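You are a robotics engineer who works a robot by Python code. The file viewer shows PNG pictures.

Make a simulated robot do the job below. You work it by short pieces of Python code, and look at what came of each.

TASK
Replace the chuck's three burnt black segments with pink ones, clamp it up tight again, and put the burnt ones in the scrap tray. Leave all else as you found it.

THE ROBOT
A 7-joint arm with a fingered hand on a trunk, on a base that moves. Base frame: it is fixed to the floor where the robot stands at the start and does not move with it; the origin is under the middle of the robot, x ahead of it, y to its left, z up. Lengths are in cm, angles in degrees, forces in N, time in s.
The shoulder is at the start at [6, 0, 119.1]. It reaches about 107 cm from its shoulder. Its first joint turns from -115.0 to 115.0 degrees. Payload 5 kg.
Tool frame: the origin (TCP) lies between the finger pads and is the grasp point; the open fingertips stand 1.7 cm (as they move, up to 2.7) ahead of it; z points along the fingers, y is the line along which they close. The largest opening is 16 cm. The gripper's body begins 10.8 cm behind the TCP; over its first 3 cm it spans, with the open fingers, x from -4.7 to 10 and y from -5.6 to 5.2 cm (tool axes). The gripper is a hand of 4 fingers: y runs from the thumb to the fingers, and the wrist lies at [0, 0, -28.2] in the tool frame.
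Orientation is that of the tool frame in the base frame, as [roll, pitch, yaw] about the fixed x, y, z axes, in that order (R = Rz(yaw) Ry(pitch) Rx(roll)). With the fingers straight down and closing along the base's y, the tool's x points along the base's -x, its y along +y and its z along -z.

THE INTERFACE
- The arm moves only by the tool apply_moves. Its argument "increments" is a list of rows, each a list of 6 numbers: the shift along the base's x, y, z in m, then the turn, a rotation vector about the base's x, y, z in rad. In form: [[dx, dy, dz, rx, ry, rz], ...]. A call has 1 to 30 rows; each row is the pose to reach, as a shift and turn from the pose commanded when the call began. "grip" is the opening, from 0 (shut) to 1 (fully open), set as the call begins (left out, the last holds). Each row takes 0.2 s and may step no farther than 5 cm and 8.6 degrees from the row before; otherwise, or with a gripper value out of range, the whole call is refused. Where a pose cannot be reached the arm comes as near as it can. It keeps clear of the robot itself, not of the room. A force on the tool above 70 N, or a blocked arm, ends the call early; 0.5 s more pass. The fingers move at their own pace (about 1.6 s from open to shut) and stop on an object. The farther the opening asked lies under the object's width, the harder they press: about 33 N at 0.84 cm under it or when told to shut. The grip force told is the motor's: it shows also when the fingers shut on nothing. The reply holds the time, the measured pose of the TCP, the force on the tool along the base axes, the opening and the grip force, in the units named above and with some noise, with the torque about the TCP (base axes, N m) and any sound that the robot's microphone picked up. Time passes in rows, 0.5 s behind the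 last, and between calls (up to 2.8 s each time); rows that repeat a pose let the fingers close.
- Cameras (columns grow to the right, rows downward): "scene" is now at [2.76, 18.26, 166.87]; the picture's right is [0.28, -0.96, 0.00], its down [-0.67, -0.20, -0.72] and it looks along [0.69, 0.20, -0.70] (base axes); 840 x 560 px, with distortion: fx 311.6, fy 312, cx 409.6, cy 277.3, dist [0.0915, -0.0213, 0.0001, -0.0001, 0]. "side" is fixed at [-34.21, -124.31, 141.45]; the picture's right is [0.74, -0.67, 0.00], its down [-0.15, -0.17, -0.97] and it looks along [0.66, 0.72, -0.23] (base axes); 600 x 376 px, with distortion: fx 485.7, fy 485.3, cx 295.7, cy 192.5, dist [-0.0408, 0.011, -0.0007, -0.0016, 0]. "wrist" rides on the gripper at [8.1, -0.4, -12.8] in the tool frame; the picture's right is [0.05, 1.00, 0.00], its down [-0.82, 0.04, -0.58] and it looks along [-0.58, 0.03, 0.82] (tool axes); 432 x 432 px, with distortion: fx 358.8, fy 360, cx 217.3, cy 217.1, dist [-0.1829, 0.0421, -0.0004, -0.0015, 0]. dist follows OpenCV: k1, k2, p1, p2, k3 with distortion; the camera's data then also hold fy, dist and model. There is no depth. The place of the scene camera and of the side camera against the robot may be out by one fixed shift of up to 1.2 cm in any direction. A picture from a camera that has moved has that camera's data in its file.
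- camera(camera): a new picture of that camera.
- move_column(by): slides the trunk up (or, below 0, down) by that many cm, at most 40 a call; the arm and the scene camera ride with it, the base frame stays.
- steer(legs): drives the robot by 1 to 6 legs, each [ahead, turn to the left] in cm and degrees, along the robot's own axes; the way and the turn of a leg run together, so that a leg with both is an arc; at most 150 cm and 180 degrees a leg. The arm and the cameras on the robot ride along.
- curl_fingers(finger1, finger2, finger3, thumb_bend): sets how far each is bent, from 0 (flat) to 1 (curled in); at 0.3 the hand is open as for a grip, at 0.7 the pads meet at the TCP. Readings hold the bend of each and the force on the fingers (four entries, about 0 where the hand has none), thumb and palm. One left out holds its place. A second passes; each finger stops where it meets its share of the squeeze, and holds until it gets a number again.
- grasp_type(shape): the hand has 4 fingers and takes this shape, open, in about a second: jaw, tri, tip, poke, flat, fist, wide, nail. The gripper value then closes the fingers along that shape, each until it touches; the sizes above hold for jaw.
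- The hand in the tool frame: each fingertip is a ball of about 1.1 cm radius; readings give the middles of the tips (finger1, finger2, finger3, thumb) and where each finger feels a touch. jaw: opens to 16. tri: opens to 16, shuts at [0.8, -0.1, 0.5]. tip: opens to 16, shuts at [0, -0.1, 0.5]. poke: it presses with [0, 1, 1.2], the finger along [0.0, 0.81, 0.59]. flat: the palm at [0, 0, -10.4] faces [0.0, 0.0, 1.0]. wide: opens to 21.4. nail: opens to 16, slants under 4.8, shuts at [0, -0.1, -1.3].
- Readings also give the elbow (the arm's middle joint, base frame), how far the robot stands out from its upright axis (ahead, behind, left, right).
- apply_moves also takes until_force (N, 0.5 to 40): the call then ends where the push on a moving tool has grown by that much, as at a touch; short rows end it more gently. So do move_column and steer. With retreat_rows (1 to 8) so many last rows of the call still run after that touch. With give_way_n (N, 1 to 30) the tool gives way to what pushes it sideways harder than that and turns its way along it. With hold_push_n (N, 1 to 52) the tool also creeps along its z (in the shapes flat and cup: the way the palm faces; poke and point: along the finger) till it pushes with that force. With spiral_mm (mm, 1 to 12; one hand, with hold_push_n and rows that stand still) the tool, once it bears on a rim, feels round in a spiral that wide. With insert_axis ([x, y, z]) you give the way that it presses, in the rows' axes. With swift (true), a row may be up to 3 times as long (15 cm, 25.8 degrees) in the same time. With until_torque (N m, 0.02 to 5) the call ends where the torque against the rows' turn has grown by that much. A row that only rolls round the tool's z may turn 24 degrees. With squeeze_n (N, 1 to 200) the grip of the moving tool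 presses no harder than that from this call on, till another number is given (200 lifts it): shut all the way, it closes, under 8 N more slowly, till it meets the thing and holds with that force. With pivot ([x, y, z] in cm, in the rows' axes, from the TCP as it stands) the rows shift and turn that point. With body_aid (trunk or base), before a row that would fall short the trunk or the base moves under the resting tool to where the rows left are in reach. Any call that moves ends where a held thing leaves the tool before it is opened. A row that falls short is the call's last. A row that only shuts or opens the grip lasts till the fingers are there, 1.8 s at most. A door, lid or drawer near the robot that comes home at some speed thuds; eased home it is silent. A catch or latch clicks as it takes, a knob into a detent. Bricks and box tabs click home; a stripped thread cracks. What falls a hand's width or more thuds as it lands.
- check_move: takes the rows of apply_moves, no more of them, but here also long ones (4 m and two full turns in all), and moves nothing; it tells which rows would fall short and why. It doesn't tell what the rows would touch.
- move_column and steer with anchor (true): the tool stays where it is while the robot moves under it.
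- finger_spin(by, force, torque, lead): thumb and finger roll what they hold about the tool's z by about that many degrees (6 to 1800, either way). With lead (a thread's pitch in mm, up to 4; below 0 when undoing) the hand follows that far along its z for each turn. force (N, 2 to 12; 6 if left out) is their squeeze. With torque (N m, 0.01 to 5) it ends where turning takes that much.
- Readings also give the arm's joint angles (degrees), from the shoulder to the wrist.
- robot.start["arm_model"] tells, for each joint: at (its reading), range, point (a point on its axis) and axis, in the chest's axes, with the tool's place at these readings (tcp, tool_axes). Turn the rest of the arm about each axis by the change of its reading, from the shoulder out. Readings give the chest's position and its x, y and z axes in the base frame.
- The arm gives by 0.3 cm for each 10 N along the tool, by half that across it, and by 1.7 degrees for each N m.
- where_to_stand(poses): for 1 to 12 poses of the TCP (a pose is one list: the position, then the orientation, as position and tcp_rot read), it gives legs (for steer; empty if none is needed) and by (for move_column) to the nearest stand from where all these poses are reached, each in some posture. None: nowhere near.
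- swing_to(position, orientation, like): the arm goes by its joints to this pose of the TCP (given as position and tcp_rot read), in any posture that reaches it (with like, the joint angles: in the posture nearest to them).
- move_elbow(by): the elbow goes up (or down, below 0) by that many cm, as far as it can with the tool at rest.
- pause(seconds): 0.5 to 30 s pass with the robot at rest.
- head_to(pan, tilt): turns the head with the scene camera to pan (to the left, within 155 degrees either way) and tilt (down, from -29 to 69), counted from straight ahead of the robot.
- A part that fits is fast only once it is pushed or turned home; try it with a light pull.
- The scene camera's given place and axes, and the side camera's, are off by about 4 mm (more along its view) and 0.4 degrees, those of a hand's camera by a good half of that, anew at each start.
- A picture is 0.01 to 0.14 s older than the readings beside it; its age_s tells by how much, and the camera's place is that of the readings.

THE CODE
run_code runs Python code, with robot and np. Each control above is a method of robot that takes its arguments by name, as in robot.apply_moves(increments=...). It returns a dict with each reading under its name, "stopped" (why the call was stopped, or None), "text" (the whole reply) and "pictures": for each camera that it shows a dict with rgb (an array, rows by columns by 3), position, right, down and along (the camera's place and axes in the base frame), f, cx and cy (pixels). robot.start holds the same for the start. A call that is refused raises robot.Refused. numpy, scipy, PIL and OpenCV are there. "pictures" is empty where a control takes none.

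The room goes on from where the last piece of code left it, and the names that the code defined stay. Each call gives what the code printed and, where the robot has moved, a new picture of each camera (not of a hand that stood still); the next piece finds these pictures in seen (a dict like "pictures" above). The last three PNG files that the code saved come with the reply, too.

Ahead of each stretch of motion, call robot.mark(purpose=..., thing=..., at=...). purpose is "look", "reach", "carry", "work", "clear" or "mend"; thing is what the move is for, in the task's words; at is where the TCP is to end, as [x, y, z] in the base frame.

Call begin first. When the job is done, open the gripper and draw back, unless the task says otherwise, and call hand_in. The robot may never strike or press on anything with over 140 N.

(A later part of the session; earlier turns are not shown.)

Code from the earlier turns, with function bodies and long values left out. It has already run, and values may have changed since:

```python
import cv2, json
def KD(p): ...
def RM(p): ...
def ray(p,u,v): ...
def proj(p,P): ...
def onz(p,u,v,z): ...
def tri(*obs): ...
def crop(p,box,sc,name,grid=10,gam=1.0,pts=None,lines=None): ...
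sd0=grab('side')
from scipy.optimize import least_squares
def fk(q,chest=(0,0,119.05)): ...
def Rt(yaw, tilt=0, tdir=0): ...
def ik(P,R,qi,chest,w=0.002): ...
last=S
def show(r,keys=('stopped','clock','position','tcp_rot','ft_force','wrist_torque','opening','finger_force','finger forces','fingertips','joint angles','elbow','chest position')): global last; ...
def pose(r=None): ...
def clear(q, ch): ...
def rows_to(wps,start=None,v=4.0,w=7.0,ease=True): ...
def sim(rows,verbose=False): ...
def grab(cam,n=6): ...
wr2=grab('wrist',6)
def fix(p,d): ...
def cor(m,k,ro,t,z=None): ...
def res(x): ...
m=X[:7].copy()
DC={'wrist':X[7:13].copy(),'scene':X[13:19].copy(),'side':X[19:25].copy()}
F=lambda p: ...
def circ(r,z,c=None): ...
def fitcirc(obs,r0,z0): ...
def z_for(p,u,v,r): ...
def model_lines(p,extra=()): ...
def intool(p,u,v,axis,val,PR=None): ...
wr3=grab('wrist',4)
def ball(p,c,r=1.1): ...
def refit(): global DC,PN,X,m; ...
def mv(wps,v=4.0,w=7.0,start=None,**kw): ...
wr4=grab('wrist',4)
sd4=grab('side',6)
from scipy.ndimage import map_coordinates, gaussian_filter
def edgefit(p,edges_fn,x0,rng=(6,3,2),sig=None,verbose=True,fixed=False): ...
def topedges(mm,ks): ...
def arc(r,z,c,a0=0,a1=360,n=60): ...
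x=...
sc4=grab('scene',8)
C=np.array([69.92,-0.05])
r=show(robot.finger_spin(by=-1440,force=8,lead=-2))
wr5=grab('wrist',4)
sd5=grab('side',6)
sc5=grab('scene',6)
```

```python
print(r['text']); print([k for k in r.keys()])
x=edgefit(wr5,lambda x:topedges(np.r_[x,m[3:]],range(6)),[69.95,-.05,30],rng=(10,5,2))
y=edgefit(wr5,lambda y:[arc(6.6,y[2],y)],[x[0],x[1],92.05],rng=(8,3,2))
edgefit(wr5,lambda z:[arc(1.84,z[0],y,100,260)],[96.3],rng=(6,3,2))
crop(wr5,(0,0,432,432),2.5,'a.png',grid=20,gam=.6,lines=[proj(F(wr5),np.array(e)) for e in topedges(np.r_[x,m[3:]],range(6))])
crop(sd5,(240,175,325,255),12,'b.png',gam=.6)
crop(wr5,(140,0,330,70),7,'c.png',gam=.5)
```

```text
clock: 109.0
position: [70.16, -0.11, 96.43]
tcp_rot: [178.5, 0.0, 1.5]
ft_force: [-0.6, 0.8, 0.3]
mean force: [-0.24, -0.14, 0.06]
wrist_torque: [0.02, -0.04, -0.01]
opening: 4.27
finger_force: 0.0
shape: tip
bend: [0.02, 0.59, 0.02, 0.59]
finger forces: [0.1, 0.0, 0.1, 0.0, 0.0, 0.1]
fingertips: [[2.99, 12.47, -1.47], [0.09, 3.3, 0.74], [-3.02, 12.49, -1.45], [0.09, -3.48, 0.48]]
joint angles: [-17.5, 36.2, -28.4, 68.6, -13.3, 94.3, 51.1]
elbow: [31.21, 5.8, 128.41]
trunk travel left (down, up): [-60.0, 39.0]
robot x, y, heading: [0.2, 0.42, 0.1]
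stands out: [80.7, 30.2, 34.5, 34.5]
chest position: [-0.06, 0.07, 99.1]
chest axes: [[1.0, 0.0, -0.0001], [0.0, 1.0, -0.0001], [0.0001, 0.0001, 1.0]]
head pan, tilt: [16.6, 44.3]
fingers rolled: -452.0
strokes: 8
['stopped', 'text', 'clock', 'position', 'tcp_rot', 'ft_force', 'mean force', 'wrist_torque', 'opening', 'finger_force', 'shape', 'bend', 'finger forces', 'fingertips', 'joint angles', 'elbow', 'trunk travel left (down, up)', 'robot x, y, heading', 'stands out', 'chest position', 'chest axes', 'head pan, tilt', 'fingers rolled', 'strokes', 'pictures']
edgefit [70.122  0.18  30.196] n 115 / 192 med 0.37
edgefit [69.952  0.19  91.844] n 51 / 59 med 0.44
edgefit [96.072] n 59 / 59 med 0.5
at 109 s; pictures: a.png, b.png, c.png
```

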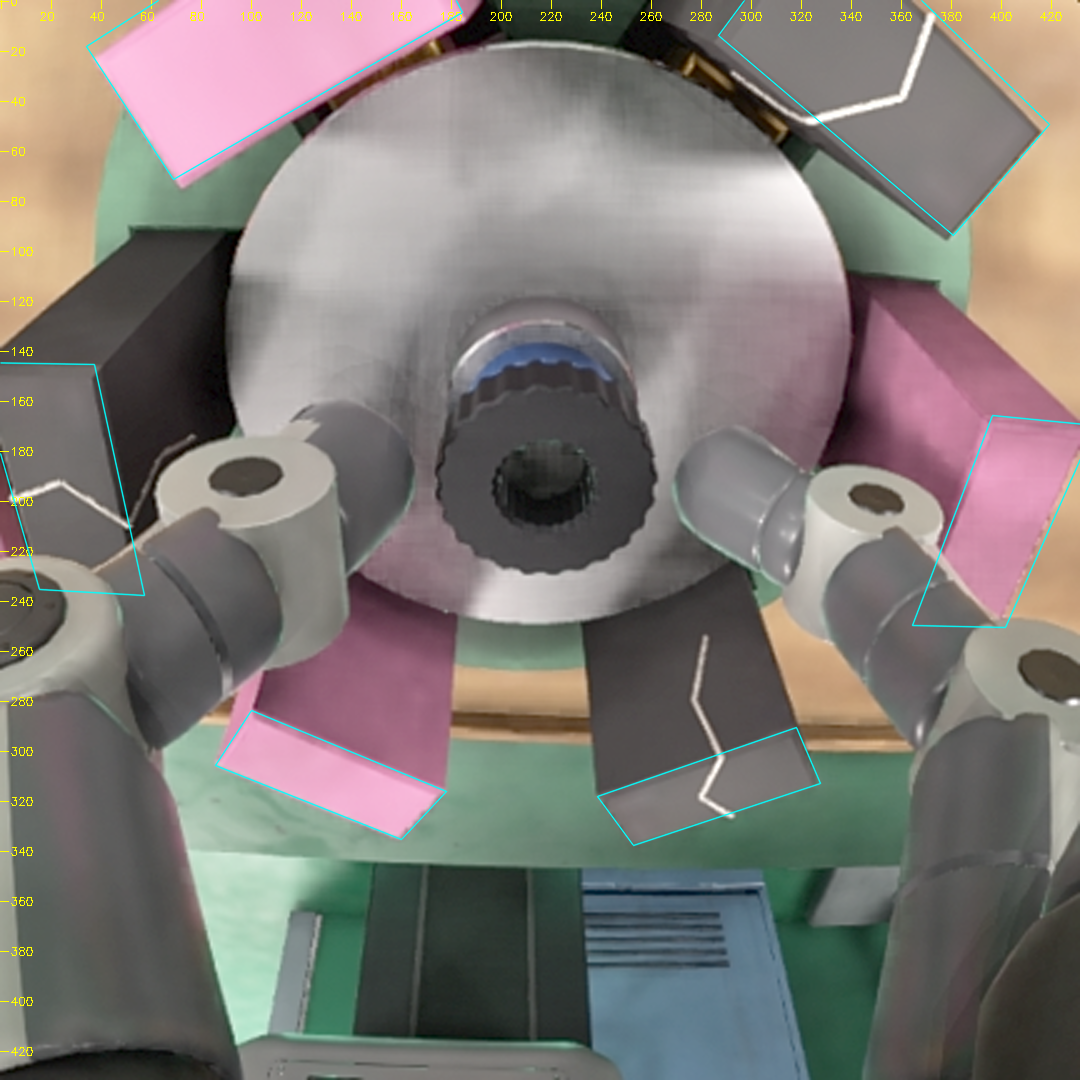

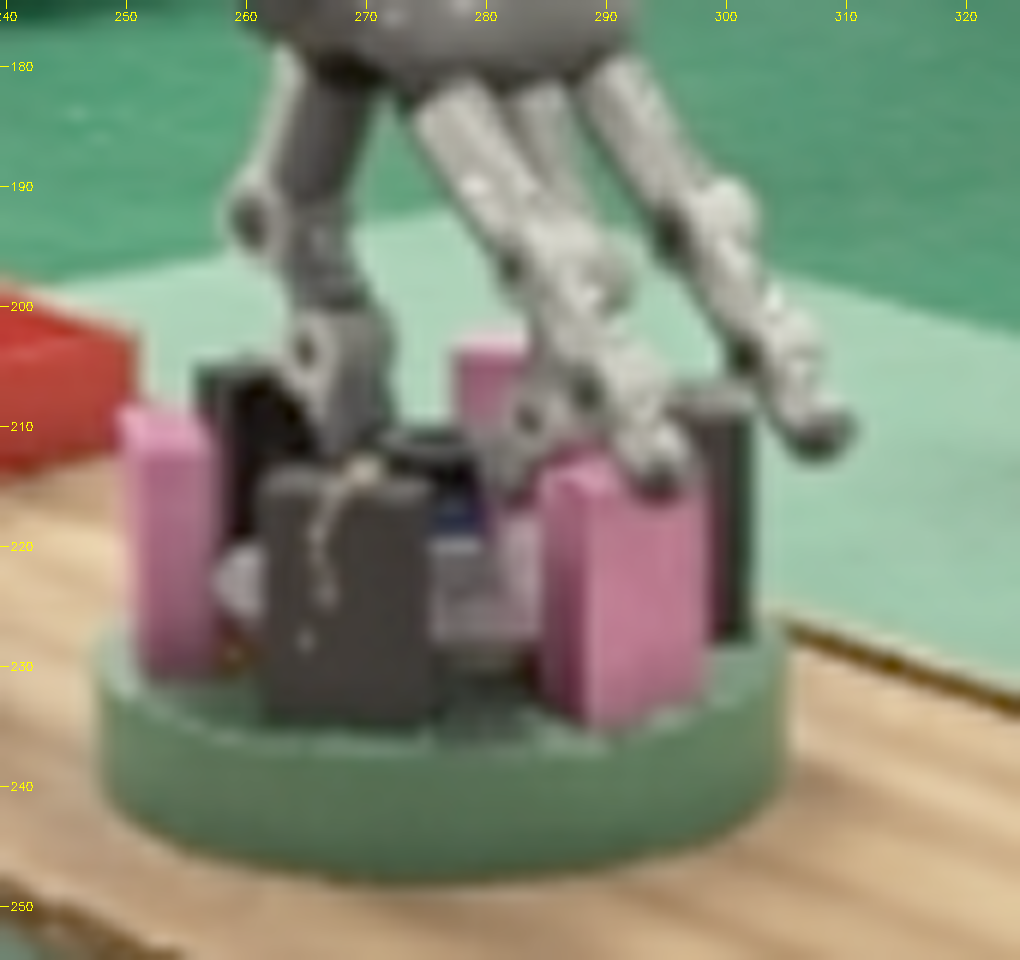

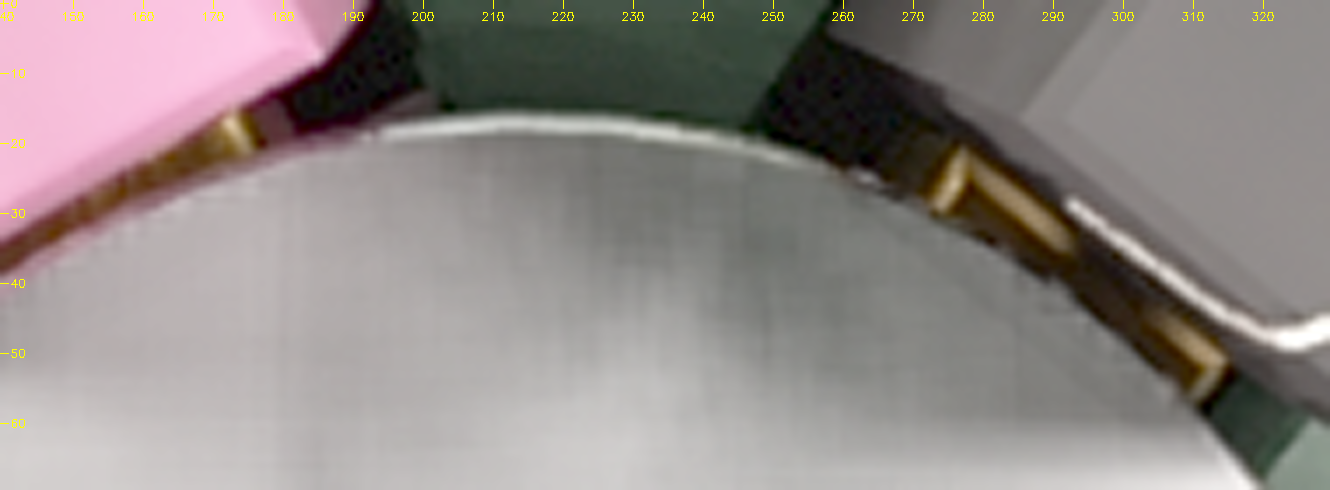

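```python
P,R=pose(); print(R.T@(wr5['position']-P),RM(wr5)@R)
robot.mark(purpose='work',thing="the chuck's clamp nut (undo)",at=[70.05,0.0,96.4])
C=np.array([70.05,0.03])
rows=rows_to([((*C,96.25),Rt(1.5))]); rows=rows+[rows[-1]]*3
r=show(robot.apply_moves(increments=rows,grip=0.0,squeeze_n=7))
```

```text
[  7.876  -0.563 -12.659] [[ 0.052  0.999 -0.001]
 [-0.815  0.042 -0.579]
 [-0.578  0.031  0.816]]
stopped: None | clock: 110.3 | position: [69.86, 0.12, 96.12] | tcp_rot: [-180.0, 0.0, 1.5] | ft_force: [0.0, -1.0, -0.2] | wrist_torque: [0.01, 0.05, 0.02] | opening: 3.24 | finger_force: 6.7 | finger forces: [0.1, 7.1, 0.0, 0.0, 5.9, 0.0] | fingertips: [[2.95, 11.28, -0.58], [0.04, 2.83, 0.62], [-2.98, 11.42, -0.53], [0.0, -2.8, 0.34]] | joint angles: [-16.8, 35.9, -27.9, 69.3, -11.9, 93.9, 50.5] | elbow: [30.7, 5.35, 128.44] | chest position: [-0.06, 0.06, 99.1]
   >> ['mean force: [0.76, -1.02, 0.08]', 'touch: [-, [0.01, 2.03, 0.58], -, [0.12, -1.79, 0.4]]', "joints allow a turn about the tool's z of: [190.0, -240.0]"]
at 110 s; pictures: scene, wrist, side
```

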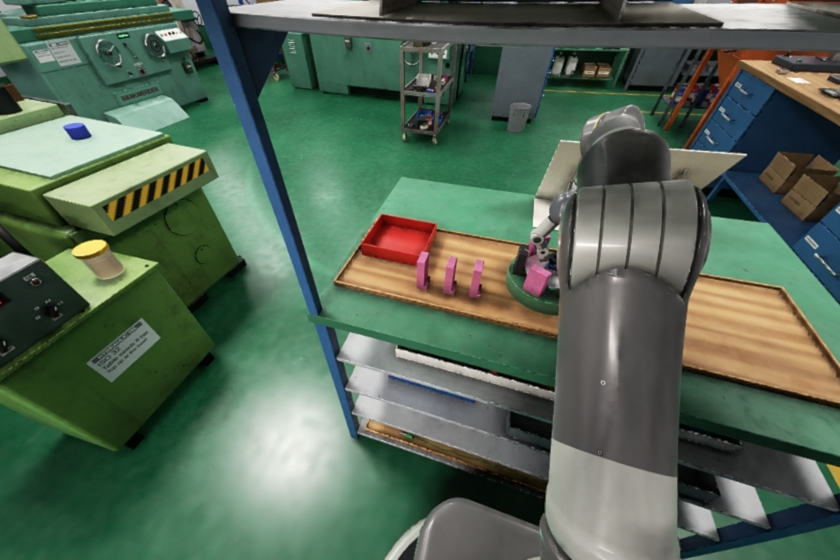

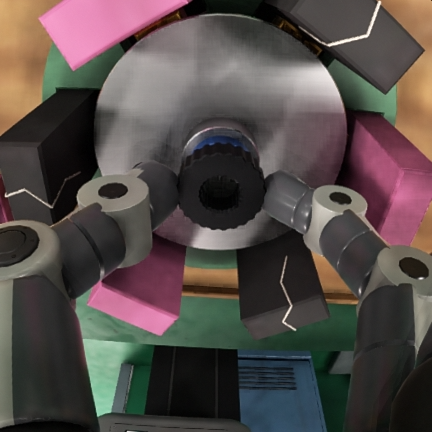

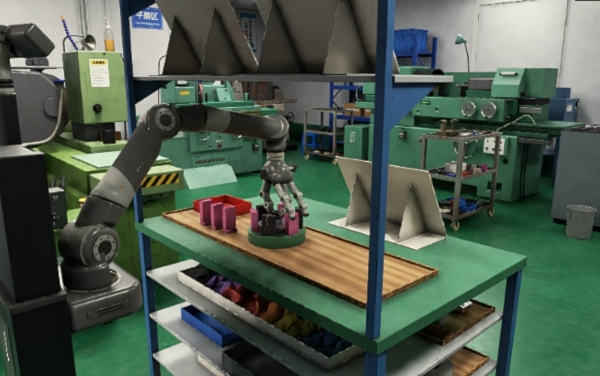

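```python
wr6=grab('wrist',3); P,R=pose(); print(R.T@(wr6['position']-P),RM(wr6)@R, r['pictures'].keys())
for nm,rr in (('r',r),):
    if 'wrist' in rr['pictures']: print(rr['pictures']['wrist']['position'],wr6['position'],seen['wrist']['position'])
y=edgefit(wr6,lambda y:[arc(6.6,y[2],y)],[69.95,.15,91.9],rng=(8,3,2))
y=edgefit(wr6,lambda y:[arc(1.84,y[2],y)],[69.95,.15,96.1],rng=(6,3,2)); print(R.T@(y-P))
p,Rr,_=fk(np.array(last['joint angles']),np.array(last['chest position'])); print(p)
```

```text
[  8.063  -0.389 -12.9  ] [[ 0.05   0.999 -0.002]
 [-0.816  0.04  -0.577]
 [-0.576  0.03   0.817]] dict_keys([])
edgefit [70.051  0.162 91.988] n 49 / 59 med 0.33
edgefit [70.198  0.175 96.404] n 53 / 59 med 0.45
[ 0.339 -0.046 -0.284]
[69.814  0.124 96.14 ]
at 110 s; pictures: none, as the robot has not moved
```

```python
def twist(deg,rise,step=8.4,tail=()):
    n=int(np.ceil(abs(deg)/step)); return [[0,0,rise/100*i/n,0,0,float(np.radians(deg)*i/n)] for i in range(1,n+1)]+[[0,0,(rise+t)/100,0,0,float(np.radians(deg))] for t in tail]
rows=twist(210,0.117,tail=(0.15,0.15,0.15))
print(robot.check_move(increments=rows)['text'])
r=show(robot.apply_moves(increments=rows,pivot=[0.15,-0.05,0]))
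```

```text
every row is in reach
fingertips at the last pose, as now bent (base frame): [[61.4, 8.1, 97.0], [68.4, 2.4, 95.8], [66.5, 11.3, 97.0], [71.4, -2.4, 96.0]]
stopped: None | clock: 116.1 | position: [70.23, -0.01, 96.17] | tcp_rot: [180.0, -0.1, -148.5] | ft_force: [-0.4, 1.5, -2.1] | wrist_torque: [0.05, 0.04, -0.06] | opening: 3.14 | finger_force: 7.2 | finger forces: [1.0, 6.2, 1.3, 0.1, 7.5, 0.0] | fingertips: [[2.92, 9.7, 0.37], [0.09, 2.77, 0.67], [-3.05, 9.52, 0.42], [0.03, -2.96, 0.35]] | joint angles: [8.6, 34.7, 14.3, 68.1, -36.2, 93.4, -144.6] | elbow: [31.33, -2.85, 128.78] | chest position: [-0.04, 0.07, 99.1]
   >> ['mean force: [1.56, 0.59, -3.03]', 'touch: [[2.6, 8.6, -0.49], [0.13, 1.86, 0.62], [-2.6, 8.51, -0.52], [0.09, -1.83, 0.37]]', "joints allow a turn about the tool's z of: [360.0, -30.0]"]
at 116 s; pictures: scene, wrist, side
```

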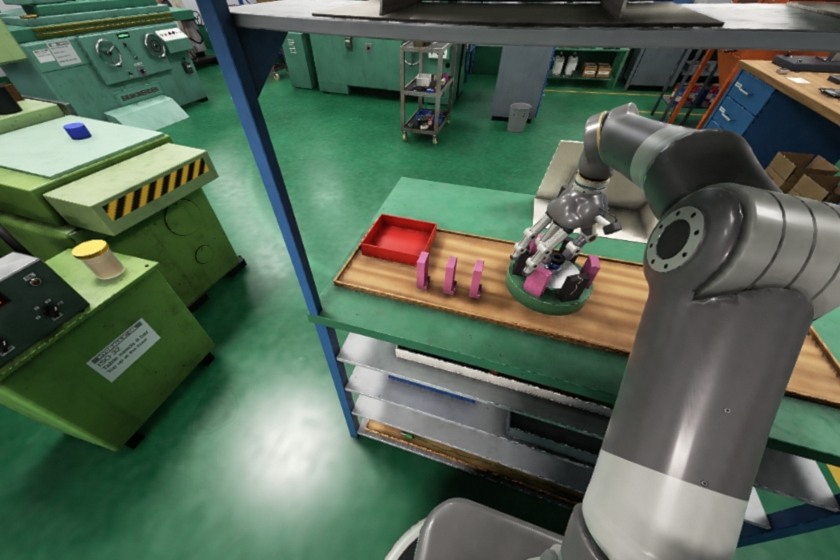

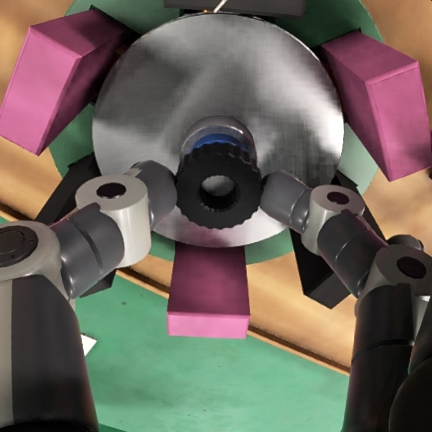

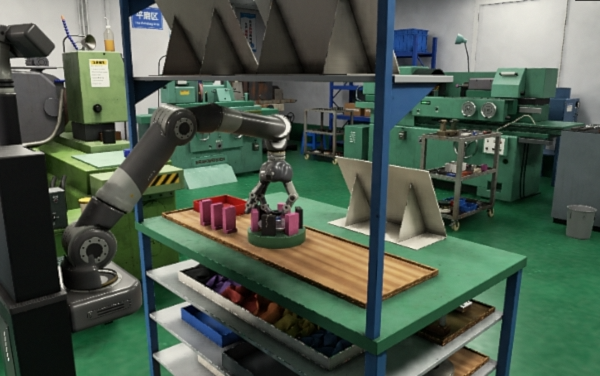

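```python
robot.mark(purpose='work',thing="the chuck's clamp nut (new grip for the next stroke)",at=[70.1,0.0,96.5])
rows=[[-.0010,0.0003,0.0005,0,0,0]]*3
r=show(robot.apply_moves(increments=rows,grip=0.29,squeeze_n=16))
wr7=grab('wrist',3); P,R=pose(); print(R.T@(wr7['position']-P))
x=edgefit(wr7,lambda x:topedges(np.r_[x,m[3:]],range(6)),[69.95,-.05,30],rng=(10,5,2))
y=edgefit(wr7,lambda y:[arc(6.6,y[2],y)],[69.95,.15,91.9],rng=(8,3,2))
y=edgefit(wr7,lambda z:[arc(1.84,z[0],y)],[96.3],rng=(6,3,2))
```

```text
stopped: None | clock: 117.2 | position: [70.09, 0.03, 96.41] | tcp_rot: [180.0, 0.1, -148.5] | ft_force: [0.1, -0.4, -0.2] | wrist_torque: [0.01, 0.03, 0.01] | opening: 4.62 | finger_force: 0.1 | finger forces: [0.1, 0.0, 0.0, 0.1, 0.0, 0.0] | fingertips: [[2.93, 11.35, -0.55], [0.02, 3.44, 0.53], [-2.98, 11.41, -0.6], [-0.08, -3.55, 0.44]] | joint angles: [8.6, 34.4, 14.3, 68.3, -36.2, 93.4, -144.6] | elbow: [30.92, -2.63, 128.83] | chest position: [-0.06, 0.06, 99.11]
   >> ['mean force: [0.48, 0.4, -0.55]', "joints allow a turn about the tool's z of: [360.0, -30.0]"]
[  8.202  -0.273 -12.814]
edgefit [69.878 -0.253 30.303] n 105 / 192 med 0.6
edgefit [69.933 -0.174 91.85 ] n 53 / 59 med 0.28
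edgefit [96.242] n 50 / 59 med 0.53
at 117 s; pictures: scene, wrist, side
```

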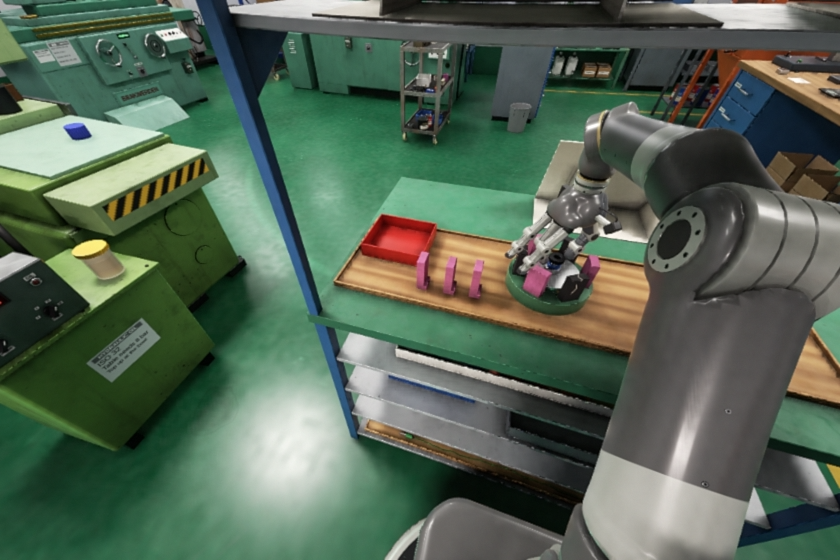

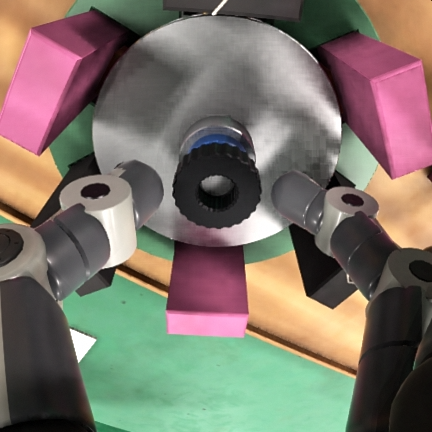

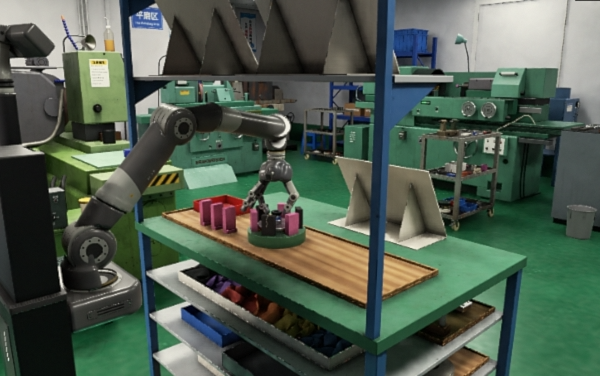

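```python
def roll(deg,step=23):
    n=int(np.ceil(abs(deg)/step))+1; sp=np.ones(n); sp[0]=sp[-1]=.5; s=np.cumsum(sp)/sp.sum()
    return [[0,0,0,0,0,float(np.radians(deg)*t)] for t in s]
rows=roll(-300); print(robot.check_move(increments=rows)['text'])
r=show(robot.apply_moves(increments=rows))
wr8=grab('wrist',3); P,R=pose(); print(R.T@(wr8['position']-P))
x=edgefit(wr8,lambda x:topedges(np.r_[x,m[3:]],range(6)),[69.95,-.05,30],rng=(10,5,2))
y=edgefit(wr8,lambda y:[arc(6.6,y[2],y)],[69.95,.0,91.9],rng=(8,3,2))
y=edgefit(wr8,lambda z:[arc(1.84,z[0],y)],[96.3],rng=(6,3,2))
```

```text
every row is in reach
fingertips at the last pose, as now bent (base frame): [[58.9, -3.3, 97.1], [66.7, 0.0, 95.9], [58.6, 2.7, 97.1], [73.7, 0.1, 96.1]]
stopped: None | clock: 120.6 | position: [69.92, 0.13, 96.57] | tcp_rot: [-179.8, -0.1, -88.7] | ft_force: [-0.1, 0.4, -0.5] | wrist_torque: [0.0, 0.01, 0.02] | opening: 4.77 | finger_force: 0.1 | finger forces: [0.0, 0.0, 0.0, 0.0, 0.0, 0.0] | fingertips: [[2.95, 12.3, -1.4], [0.0, 3.28, 0.53], [-3.0, 12.41, -1.54], [-0.08, -3.55, 0.44]] | joint angles: [-27.8, 41.5, -49.5, 68.6, 0.2, 99.1, 130.6] | elbow: [31.64, 10.17, 126.11] | chest position: [-0.06, 0.07, 99.09]
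   >> ["joints allow a turn about the tool's z of: [100.0, -330.0]"]
[  7.953  -0.405 -12.775]
edgefit [70.099  0.11  30.064] n 121 / 192 med 0.31
edgefit [70.098  0.12  91.981] n 49 / 59 med 0.35
edgefit [96.384] n 51 / 59 med 0.55
at 121 s; pictures: scene, wrist, side
```

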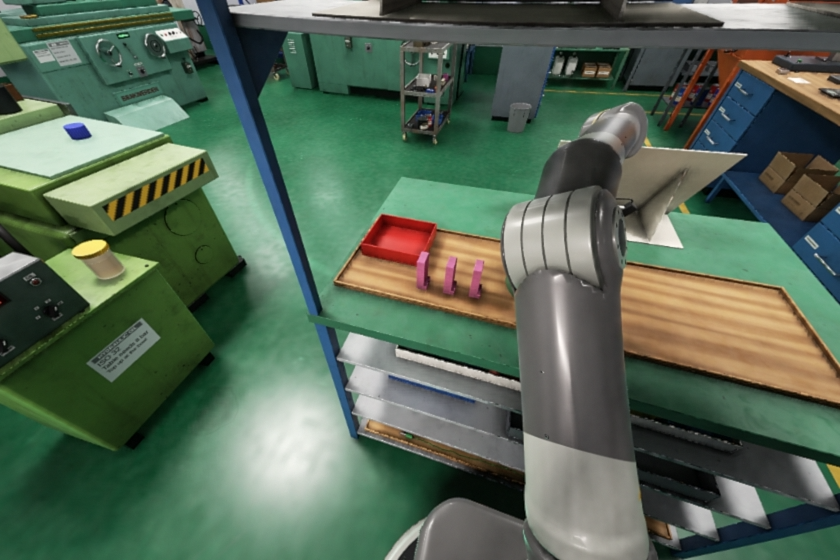

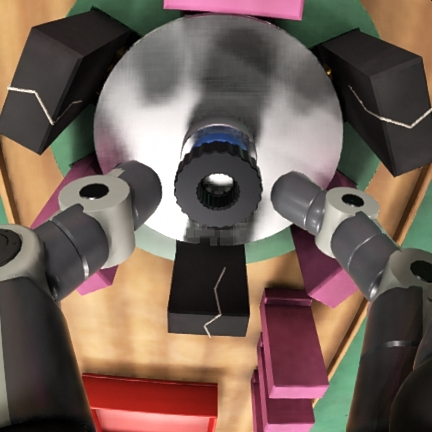

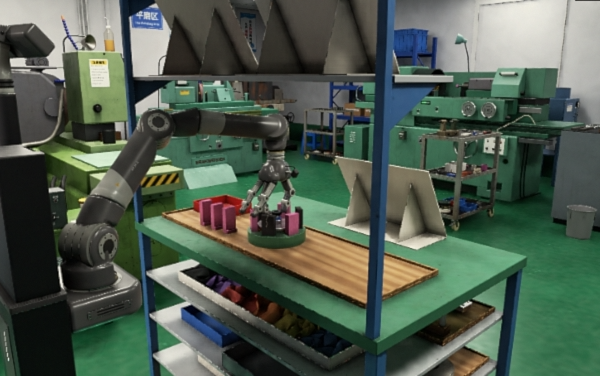

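```python
def collect(q,img,E,R_):
    A=[];B=[]
    for e in E:
        e=np.array(e)
        if len(e)==2: e=e[0]+(e[1]-e[0])*np.linspace(.12,.88,9)[:,None]
        A.append(e[:-1]);B.append(e[1:])
    A=np.vstack(A);B=np.vstack(B)
    if img is None: return proj(q,A)
    a,b=proj(q,A),proj(q,B); t=b-a; n=np.c_[-t[:,1],t[:,0]]; n/=np.linalg.norm(n,axis=1)[:,None]
    s=np.arange(-R_,R_+.01,.25); pts=a[:,None]+n[:,None]*s[None,:,None]; g=0
    for c in range(3):
        f=lambda o:map_coordinates(img[...,c],[(pts+o*n[:,None])[...,1],(pts+o*n[:,None])[...,0]],order=1,mode='nearest')
        g=g+(f(.6)-f(-.6))**2
    g=np.sqrt(g); i=g.argmax(1); gm=g.max(1); H,W=img.shape[:2]
    ok=(gm>.025)&(i>0)&(i<len(s)-1)&(a[:,0]>3)&(a[:,0]<W-4)&(a[:,1]>3)&(a[:,1]<H-4)
    return a+n*s[i][:,None],n,ok
def multifit(pics,fn,x0,sig,rng=(6,3,2,2)):
    """fn(x,i)->(camera,edges)"""
    imgs=[gaussian_filter((p['rgb']/255.)**.6,(.7,.7,0)) for p in pics]; x=np.array(x0,float)
    for R_ in rng:
        T=[]
        for i in range(len(pics)):
            q,E=fn(x,i); T.append(collect(q,imgs[i],E,R_))
        def f(y):
            out=[]
            for i,(tg,n,ok) in enumerate(T):
                q,E=fn(y,i); out.append((((collect(q,None,E,0)-tg)*n).sum(1))[ok])
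            r=np.concatenate(out); r=np.sign(r)*.6*np.sqrt(np.log1p((r/.6)**2))
            return np.r_[r,(y-np.array(x0))/np.array(sig)*1.0]
        so=least_squares(f,x,x_scale=np.array(sig)); x=so.x
    print('n',[int(t[2].sum()) for t in T],'med',np.median(np.abs(so.fun)).round(2)); return x
pics=[wr2,wr3,wr4,wr5,wr6,wr7,wr8]; ep=[0,0,1,2,2,3,3]
def fn(x,i):
    d=x[:6]+x[22+6*i:28+6*i]; c=x[10+3*ep[i]:13+3*ep[i]]; mm=np.r_[c,x[6],1.99,4.39,x[7]]
    return fix(pics[i],d),topedges(mm,range(6))+[arc(6.6,x[8],c),arc(10.15,x[9],c)]
x0=np.r_[np.zeros(6),7.96,96.95,92.0,90.05, 69.83,0.05,29.06, 69.95,0.05,29.6, 70.03,0.0,30.2, 70.03,0.0,30.2,np.zeros(42)]
sg=np.r_[.25,.25,.25,.25,.25,.25,.1,.3,.3,.3,[.3,.3,2]*4,[.04,.04,.04,.06,.06,.06]*7]
xx=multifit(pics,fn,x0,sg); print(xx[:6],xx[6:10],'\n',xx[10:22].reshape(4,3),'\n',xx[22:].reshape(-1,6))
crop(wr8,(230,270,350,432),6,'a.png',gam=.6)
```

```text
n [248, 193, 191, 194, 183, 199, 190] med 0.25
[ 0.053  0.135  0.057 -0.241  0.103 -0.137] [ 7.953 96.973 91.988 89.97 ] 
 [[69.902  0.162 28.968]
 [70.029  0.167 29.582]
 [70.012 -0.055 29.932]
 [69.854  0.077 30.19 ]] 
 [[-0.014  0.052  0.04   0.048  0.015  0.009]
 [-0.015 -0.089  0.012 -0.073  0.005 -0.02 ]
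 [-0.003 -0.032  0.045 -0.045 -0.005 -0.005]
 [ 0.016  0.025 -0.1    0.004 -0.002 -0.018]
 [-0.014  0.013  0.046  0.015  0.006  0.023]
 [ 0.012  0.07  -0.041  0.08  -0.002 -0.036]
 [ 0.019 -0.036  0.    -0.043 -0.012  0.038]]
at 121 s; pictures: a.png
```

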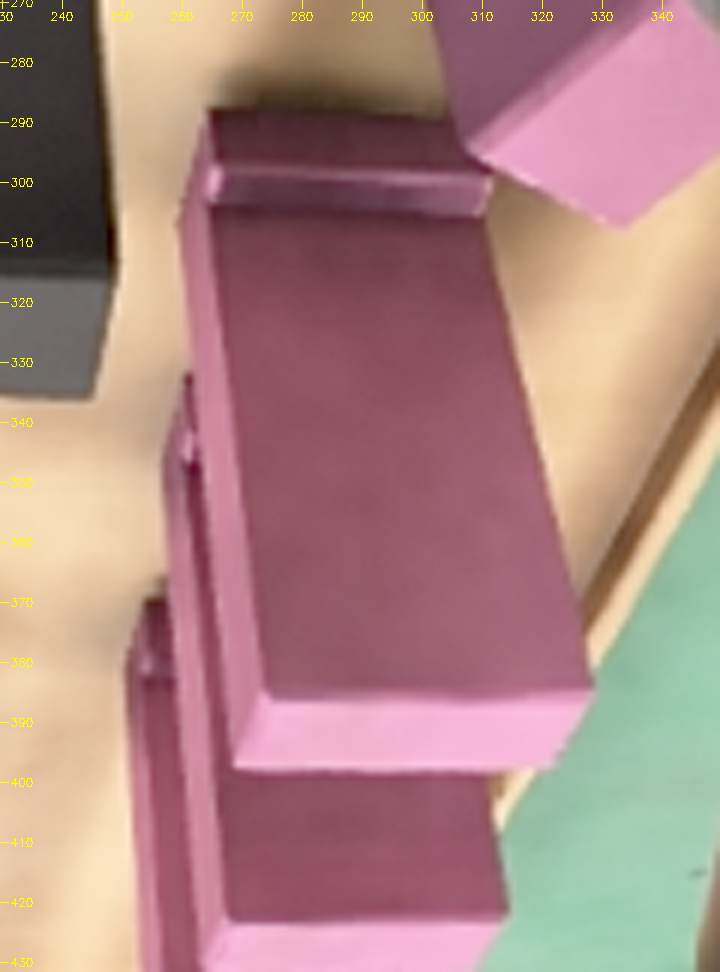

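```python
sd8=grab('side',8)
def shift(a,b,box):
    A=cv2.cvtColor(a['rgb'],cv2.COLOR_RGB2GRAY).astype(np.float32);B=cv2.cvtColor(b['rgb'],cv2.COLOR_RGB2GRAY).astype(np.float32)
    A=A[box[1]:box[3],box[0]:box[2]];B=B[box[1]:box[3],box[0]:box[2]]; W=np.eye(2,3,dtype=np.float32)
    return cv2.findTransformECC(A,B,W,cv2.MOTION_TRANSLATION,(3,200,1e-6),None,1)[1][:,2]
for s_ in (sd4,sd5,sd8): print(shift(sd0,s_,(243,236,310,252)),shift(sd0,s_,(330,200,440,260)))
ep=[0,0,1,2,2,2,2]
xx=multifit(pics,fn,x0,sg); print(xx[:6],xx[6:10],'\n',xx[10:22].reshape(4,3),'\n',xx[22:].reshape(-1,6))
```

```text
[0.279 0.061] [0.102 0.005]
[0.595 0.1  ] [ 0.111 -0.014]
[0.344 0.032] [0.111 0.016]
n [246, 197, 193, 193, 186, 201, 191] med 0.25
[-0.057  0.172  0.075 -0.268  0.071 -0.143] [ 7.948 96.983 91.989 89.977] 
 [[69.899  0.062 28.976]
 [70.009  0.064 29.589]
 [69.962  0.047 30.092]
 [70.03  -0.    30.2  ]] 
 [[-0.015  0.041  0.03   0.044  0.019  0.013]
 [-0.007 -0.08   0.021 -0.064  0.004 -0.017]
 [-0.001 -0.032  0.044 -0.038 -0.003 -0.003]
 [-0.     0.038 -0.095  0.007 -0.022  0.018]
 [-0.026  0.024  0.054  0.01  -0.012  0.066]
 [ 0.029  0.101 -0.019  0.091  0.007 -0.08 ]
 [ 0.019 -0.088 -0.033 -0.065  0.01  -0.004]]
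at 121 s; pictures: none, as the robot has not moved
```

```python
DC['wrist']=np.array([0.0,0.15,0.065,-0.255,0.085,-0.14]); m[:]=[69.92,0.06,30.15,7.95,1.99,4.39,96.98]
robot.mark(purpose='work',thing="the chuck's clamp nut (undo)",at=[69.92,0.06,96.7])
r=show(robot.apply_moves(increments=[[0,0,-.0012,0,0,0]]*2,grip=0.0,squeeze_n=15))
if min(r['fingertips'][0][1],r['fingertips'][2][1])>11.6:
    r=show(robot.apply_moves(increments=twist(290,0.16,step=10.5*0+8.5)[:0]+[[0,0,0.0016*t,0,0,float(np.radians(240)*t)] for t in np.arange(1,30)/29]))
```

```text
stopped: None | clock: 121.4 | position: [70.13, 0.01, 96.32] | tcp_rot: [-179.8, -0.1, -88.3] | ft_force: [0.3, -0.1, 0.6] | wrist_torque: [-0.04, 0.01, 0.02] | opening: 3.59 | finger_force: 7.8 | finger forces: [0.0, 1.5, 0.0, 0.1, 1.4, 0.0] | fingertips: [[3.06, 12.31, -1.14], [0.06, 2.83, 0.66], [-3.0, 12.41, -1.54], [0.03, -3.05, 0.38]] | joint angles: [-27.6, 41.6, -49.3, 68.6, 0.1, 99.0, 130.2] | elbow: [31.64, 10.17, 126.11] | chest position: [-0.06, 0.07, 99.09]
   >> ['touch: [-, [0.05, 1.9, 0.55], -, [-0.03, -1.87, 0.39]]', "joints allow a turn about the tool's z of: [100.0, -330.0]"]
stopped: None | clock: 127.6 | position: [70.12, -0.09, 96.5] | tcp_rot: [179.8, 0.2, 151.3] | ft_force: [2.1, -0.2, -1.4] | wrist_torque: [0.03, 0.0, -0.09] | opening: 3.42 | finger_force: 15.2 | finger forces: [0.2, 13.0, 1.1, 0.0, 13.7, 0.0] | fingertips: [[3.02, 10.21, 0.24], [-0.01, 2.66, 0.59], [-2.97, 9.57, 0.44], [0.0, -2.86, 0.43]] | joint angles: [2.4, 33.6, 3.8, 68.5, -29.8, 92.7, -87.7] | elbow: [31.08, -1.02, 129.15] | chest position: [-0.02, 0.06, 99.09]
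   >> ['touch: [-, [0.15, 1.86, 0.55], [-2.58, 8.56, -0.22], [-0.12, -1.83, 0.39]]', "joints allow a turn about the tool's z of: [340.0, -90.0]"]
at 128 s; pictures: scene, wrist, side
```

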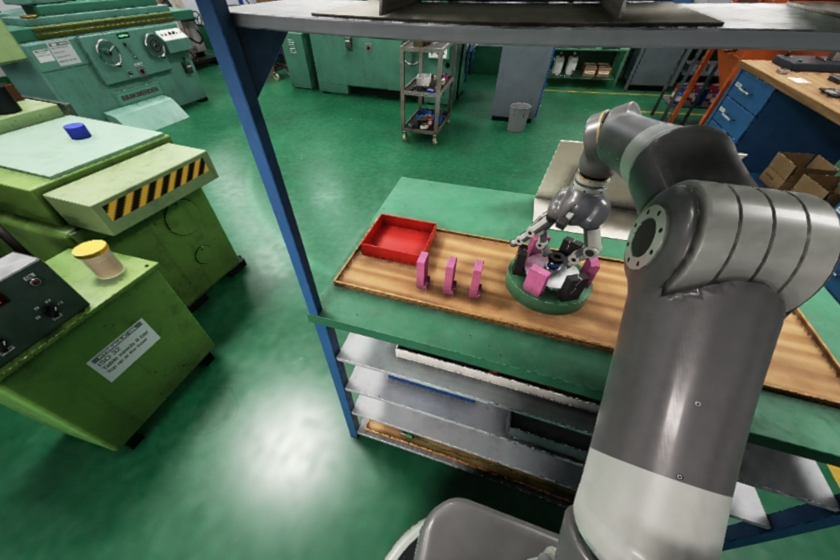

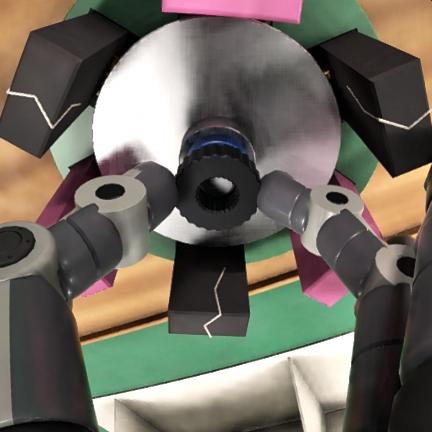

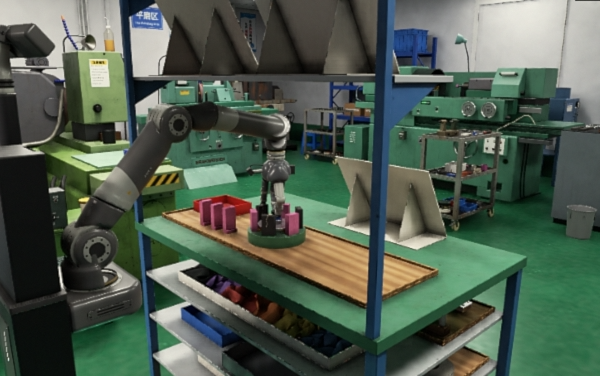

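```python
robot.mark(purpose='mend',thing="idle fingers that sank onto the segments",at=[70.1,-0.05,96.5])
r=show(robot.curl_fingers(finger1=0,finger2=0.7,finger3=0,thumb_bend=0.7)); print(r['bend'])
```

```text
stopped: None | clock: 128.8 | position: [70.11, -0.07, 96.77] | tcp_rot: [179.9, 0.4, 151.3] | ft_force: [-0.4, -1.9, 3.9] | wrist_torque: [-0.07, -0.01, 0.0] | opening: 12.93 | finger_force: 3.6 | finger forces: [0.1, 3.2, 0.0, 0.1, 5.2, 0.0] | fingertips: [[3.08, 11.1, -0.37], [0.01, 2.8, 0.91], [-2.98, 11.84, -1.05], [0.01, -2.92, 0.89]] | joint angles: [2.2, 33.6, 3.7, 68.3, -30.0, 93.0, -87.6] | elbow: [31.01, -0.21, 129.15] | chest position: [-0.09, 0.05, 99.09]
   >> ['mean force: [0.46, -1.82, 2.79]', 'touch: [-, [0.14, 1.92, 0.83], -, [-0.05, -1.93, 0.84]]']
[0.12, 0.61, 0.07, 0.66]
at 129 s; pictures: scene, wrist, side
```

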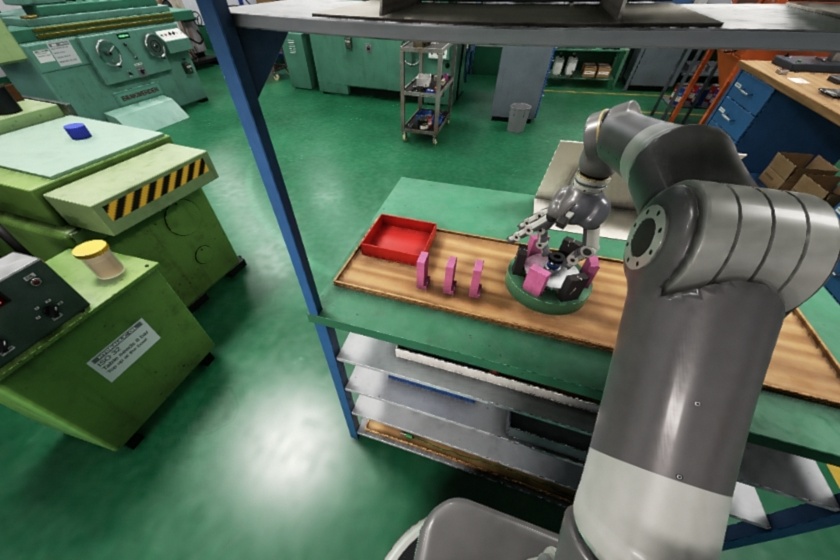

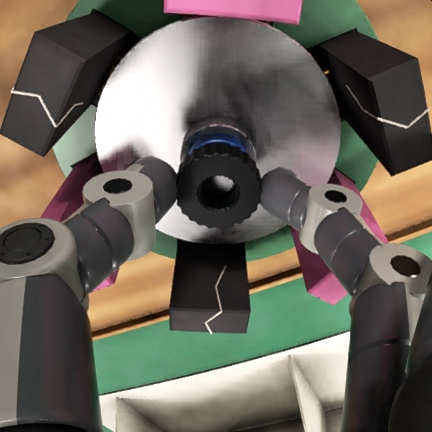

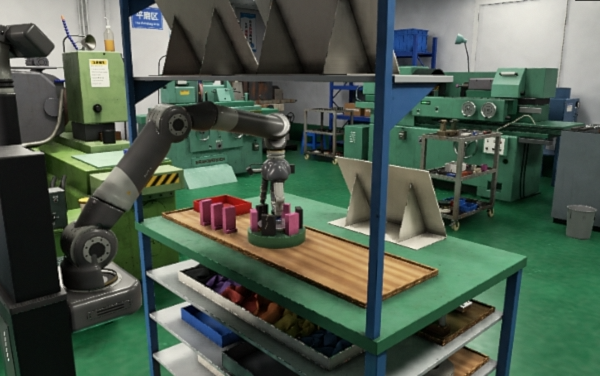

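```python
robot.mark(purpose='work',thing="the chuck's clamp nut (undo, light pull)",at=[70.1,-0.05,97.1])
rows=[[0,0,0.0015*t,0,0,float(np.radians(58)*t)] for t in np.arange(1,8)/7]
rows+=[[0,0,0.0045,0,0,float(np.radians(58))]]*3
r=show(robot.apply_moves(increments=rows)); print(r['bend'])
wr9=grab('wrist',3)
y=edgefit(wr9,lambda y:[arc(6.6,y[2],y)],[69.95,.0,91.9],rng=(8,3,2))
y=edgefit(wr9,lambda z:[arc(1.84,z[0],y)],[96.6],rng=(6,3,2))
```

```text
stopped: None | clock: 130.9 | position: [70.1, -0.02, 96.87] | tcp_rot: [179.7, 0.2, -150.5] | ft_force: [-0.2, -1.0, -2.3] | wrist_torque: [-0.04, 0.0, -0.03] | opening: 12.94 | finger_force: 3.6 | finger forces: [0.0, 2.7, 0.0, 0.0, 4.2, 0.0] | fingertips: [[3.08, 11.1, -0.37], [0.01, 2.8, 0.91], [-2.98, 11.84, -1.05], [0.01, -2.92, 0.89]] | joint angles: [8.8, 34.3, 14.4, 67.9, -36.1, 94.0, -143.0] | elbow: [30.73, -3.06, 129.06] | chest position: [-0.04, 0.05, 99.09]
   >> ['mean force: [0.6, -1.07, -2.28]', 'touch: [-, [0.15, 1.86, 0.87], -, [0.02, -1.84, 0.96]]', "joints allow a turn about the tool's z of: [360.0, -30.0]"]
[0.12, 0.6, 0.07, 0.66]
edgefit [69.881  0.077 91.975] n 49 / 59 med 0.3
edgefit [96.564] n 51 / 59 med 0.51
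at 131 s; pictures: scene, wrist, side
```

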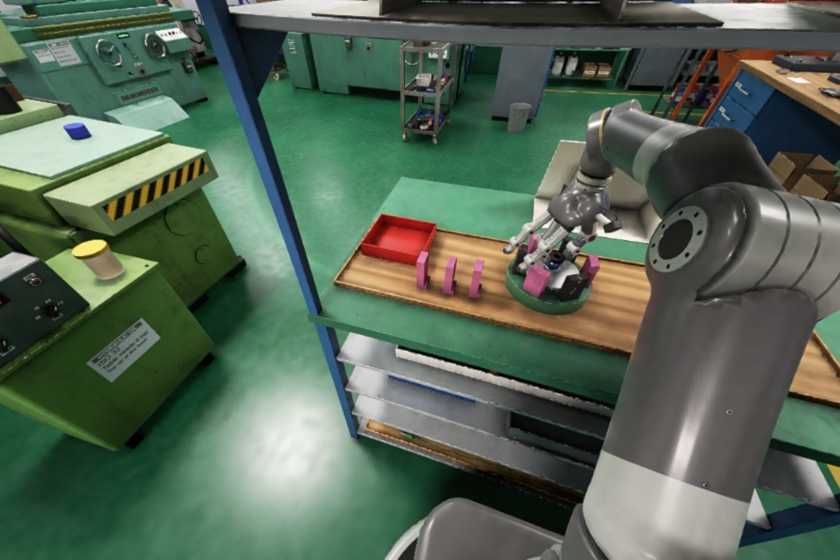

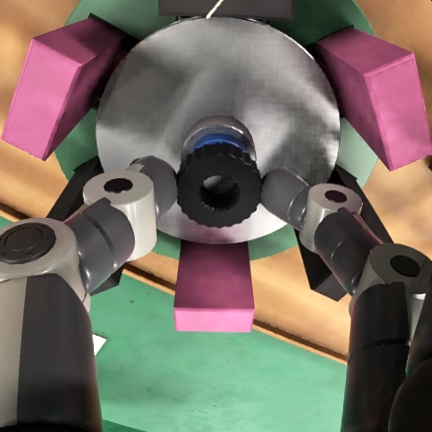

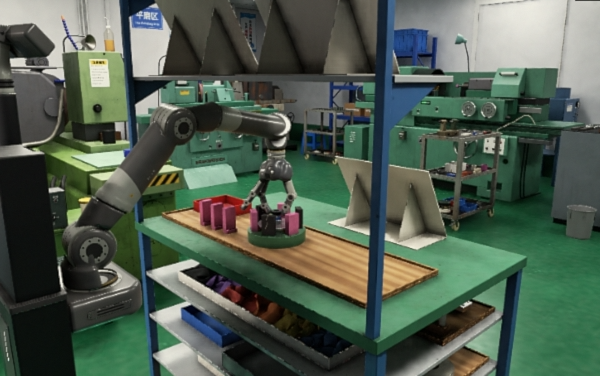

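```python
robot.mark(purpose='work',thing="the chuck's clamp nut (undo)",at=[69.95,0.05,96.9])
r=show(robot.apply_moves(increments=[[-.0012,.0006,-.0035,0,0,0]],grip=0.29,squeeze_n=14))
r=show(robot.apply_moves(increments=roll(-225)))
r=show(robot.apply_moves(increments=[[0,0,0,0,0,0]]*2+[[0,0,.0018,0,0,0]],grip=0.0,squeeze_n=14))
rows=roll(195,step=18); a=rows[-1][5]
rows+=[[0,0,0.0012,0,0,a]]*3
r=show(robot.apply_moves(increments=rows))
wr9=grab('wrist',3)
y=edgefit(wr9,lambda y:[arc(6.6,y[2],y)],[69.95,.0,91.9],rng=(8,3,2))
y=edgefit(wr9,lambda z:[arc(1.84,z[0],y)],[96.7],rng=(6,3,2))
```

```text
stopped: None | clock: 131.6 | position: [70.01, 0.05, 96.76] | tcp_rot: [179.8, 0.3, -150.5] | ft_force: [0.2, 0.4, -0.3] | wrist_torque: [0.0, -0.01, 0.02] | opening: 1.85 | finger_force: 0.1 | finger forces: [0.1, 0.0, 0.0, 0.0, 0.6, 0.0] | fingertips: [[3.03, 11.05, -0.39], [0.01, 3.06, 0.87], [-2.98, 11.84, -1.05], [0.01, -3.24, 0.88]] | joint angles: [8.8, 34.0, 14.5, 68.7, -35.9, 93.3, -142.5] | elbow: [30.8, -2.93, 129.0] | chest position: [-0.05, 0.06, 99.09]
   >> ['touch: [-, -, -, [-0.14, -2.0, 0.93]]', "joints allow a turn about the tool's z of: [360.0, -30.0]"]
stopped: None | clock: 134.6 | position: [69.97, -0.0, 96.5] | tcp_rot: [180.0, 0.3, -15.6] | ft_force: [0.1, -0.1, -0.4] | wrist_torque: [0.01, -0.01, 0.02] | opening: 4.64 | finger_force: 0.1 | finger forces: [0.0, 0.0, 0.1, 0.0, 0.0, 0.0] | fingertips: [[2.97, 12.51, -1.39], [0.01, 3.42, 0.72], [-3.02, 12.5, -1.46], [0.09, -3.55, 0.41]] | joint angles: [-18.4, 36.9, -31.2, 68.0, -10.6, 96.0, 65.8] | elbow: [30.8, 6.33, 128.04] | chest position: [-0.05, 0.06, 99.13]
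   >> ["joints allow a turn about the tool's z of: [170.0, -260.0]"]
stopped: None | clock: 136.5 | position: [69.95, -0.05, 96.47] | tcp_rot: [180.0, 0.3, -15.5] | ft_force: [-0.9, -1.6, -2.8] | wrist_torque: [-0.02, -0.04, 0.03] | opening: 3.35 | finger_force: 13.5 | finger forces: [0.0, 12.9, 0.0, 0.0, 11.7, 0.0] | fingertips: [[3.02, 10.07, 0.2], [0.0, 2.7, 0.63], [-2.94, 10.29, 0.16], [0.06, -2.91, 0.45]] | joint angles: [-18.4, 36.9, -31.2, 68.1, -10.7, 96.0, 65.6] | elbow: [30.8, 6.33, 128.04] | chest position: [-0.04, 0.06, 99.13]
   >> ['touch: [-, [0.08, 1.91, 0.66], -, [-0.02, -1.9, 0.43]]', "joints allow a turn about the tool's z of: [170.0, -260.0]"]
stopped: None | clock: 139.7 | position: [70.04, 0.13, 96.94] | tcp_rot: [179.8, 0.2, 179.3] | ft_force: [-0.6, 0.2, -0.4] | wrist_torque: [-0.03, 0.03, 0.04] | opening: 3.22 | finger_force: 14.0 | finger forces: [0.3, 13.7, 0.0, 0.1, 13.6, 0.0] | fingertips: [[3.0, 9.49, 0.38], [-0.06, 2.57, 0.65], [-3.0, 9.52, 0.43], [0.06, -2.91, 0.45]] | joint angles: [5.4, 33.6, 9.0, 68.3, -32.9, 93.5, -114.3] | elbow: [30.43, -1.57, 129.21] | chest position: [-0.06, 0.07, 99.13]
   >> ['mean force: [0.82, -0.18, -0.89]', 'touch: [[2.26, 8.83, 0.32], [-0.05, 1.91, 0.61], -, [0.06, -1.9, 0.4]]', "joints allow a turn about the tool's z of: [360.0, -60.0]"]
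edgefit [69.953  0.222 91.828] n 47 / 59 med 0.24
edgefit [96.669] n 40 / 59 med 0.62
at 140 s; pictures: scene, wrist, side
```

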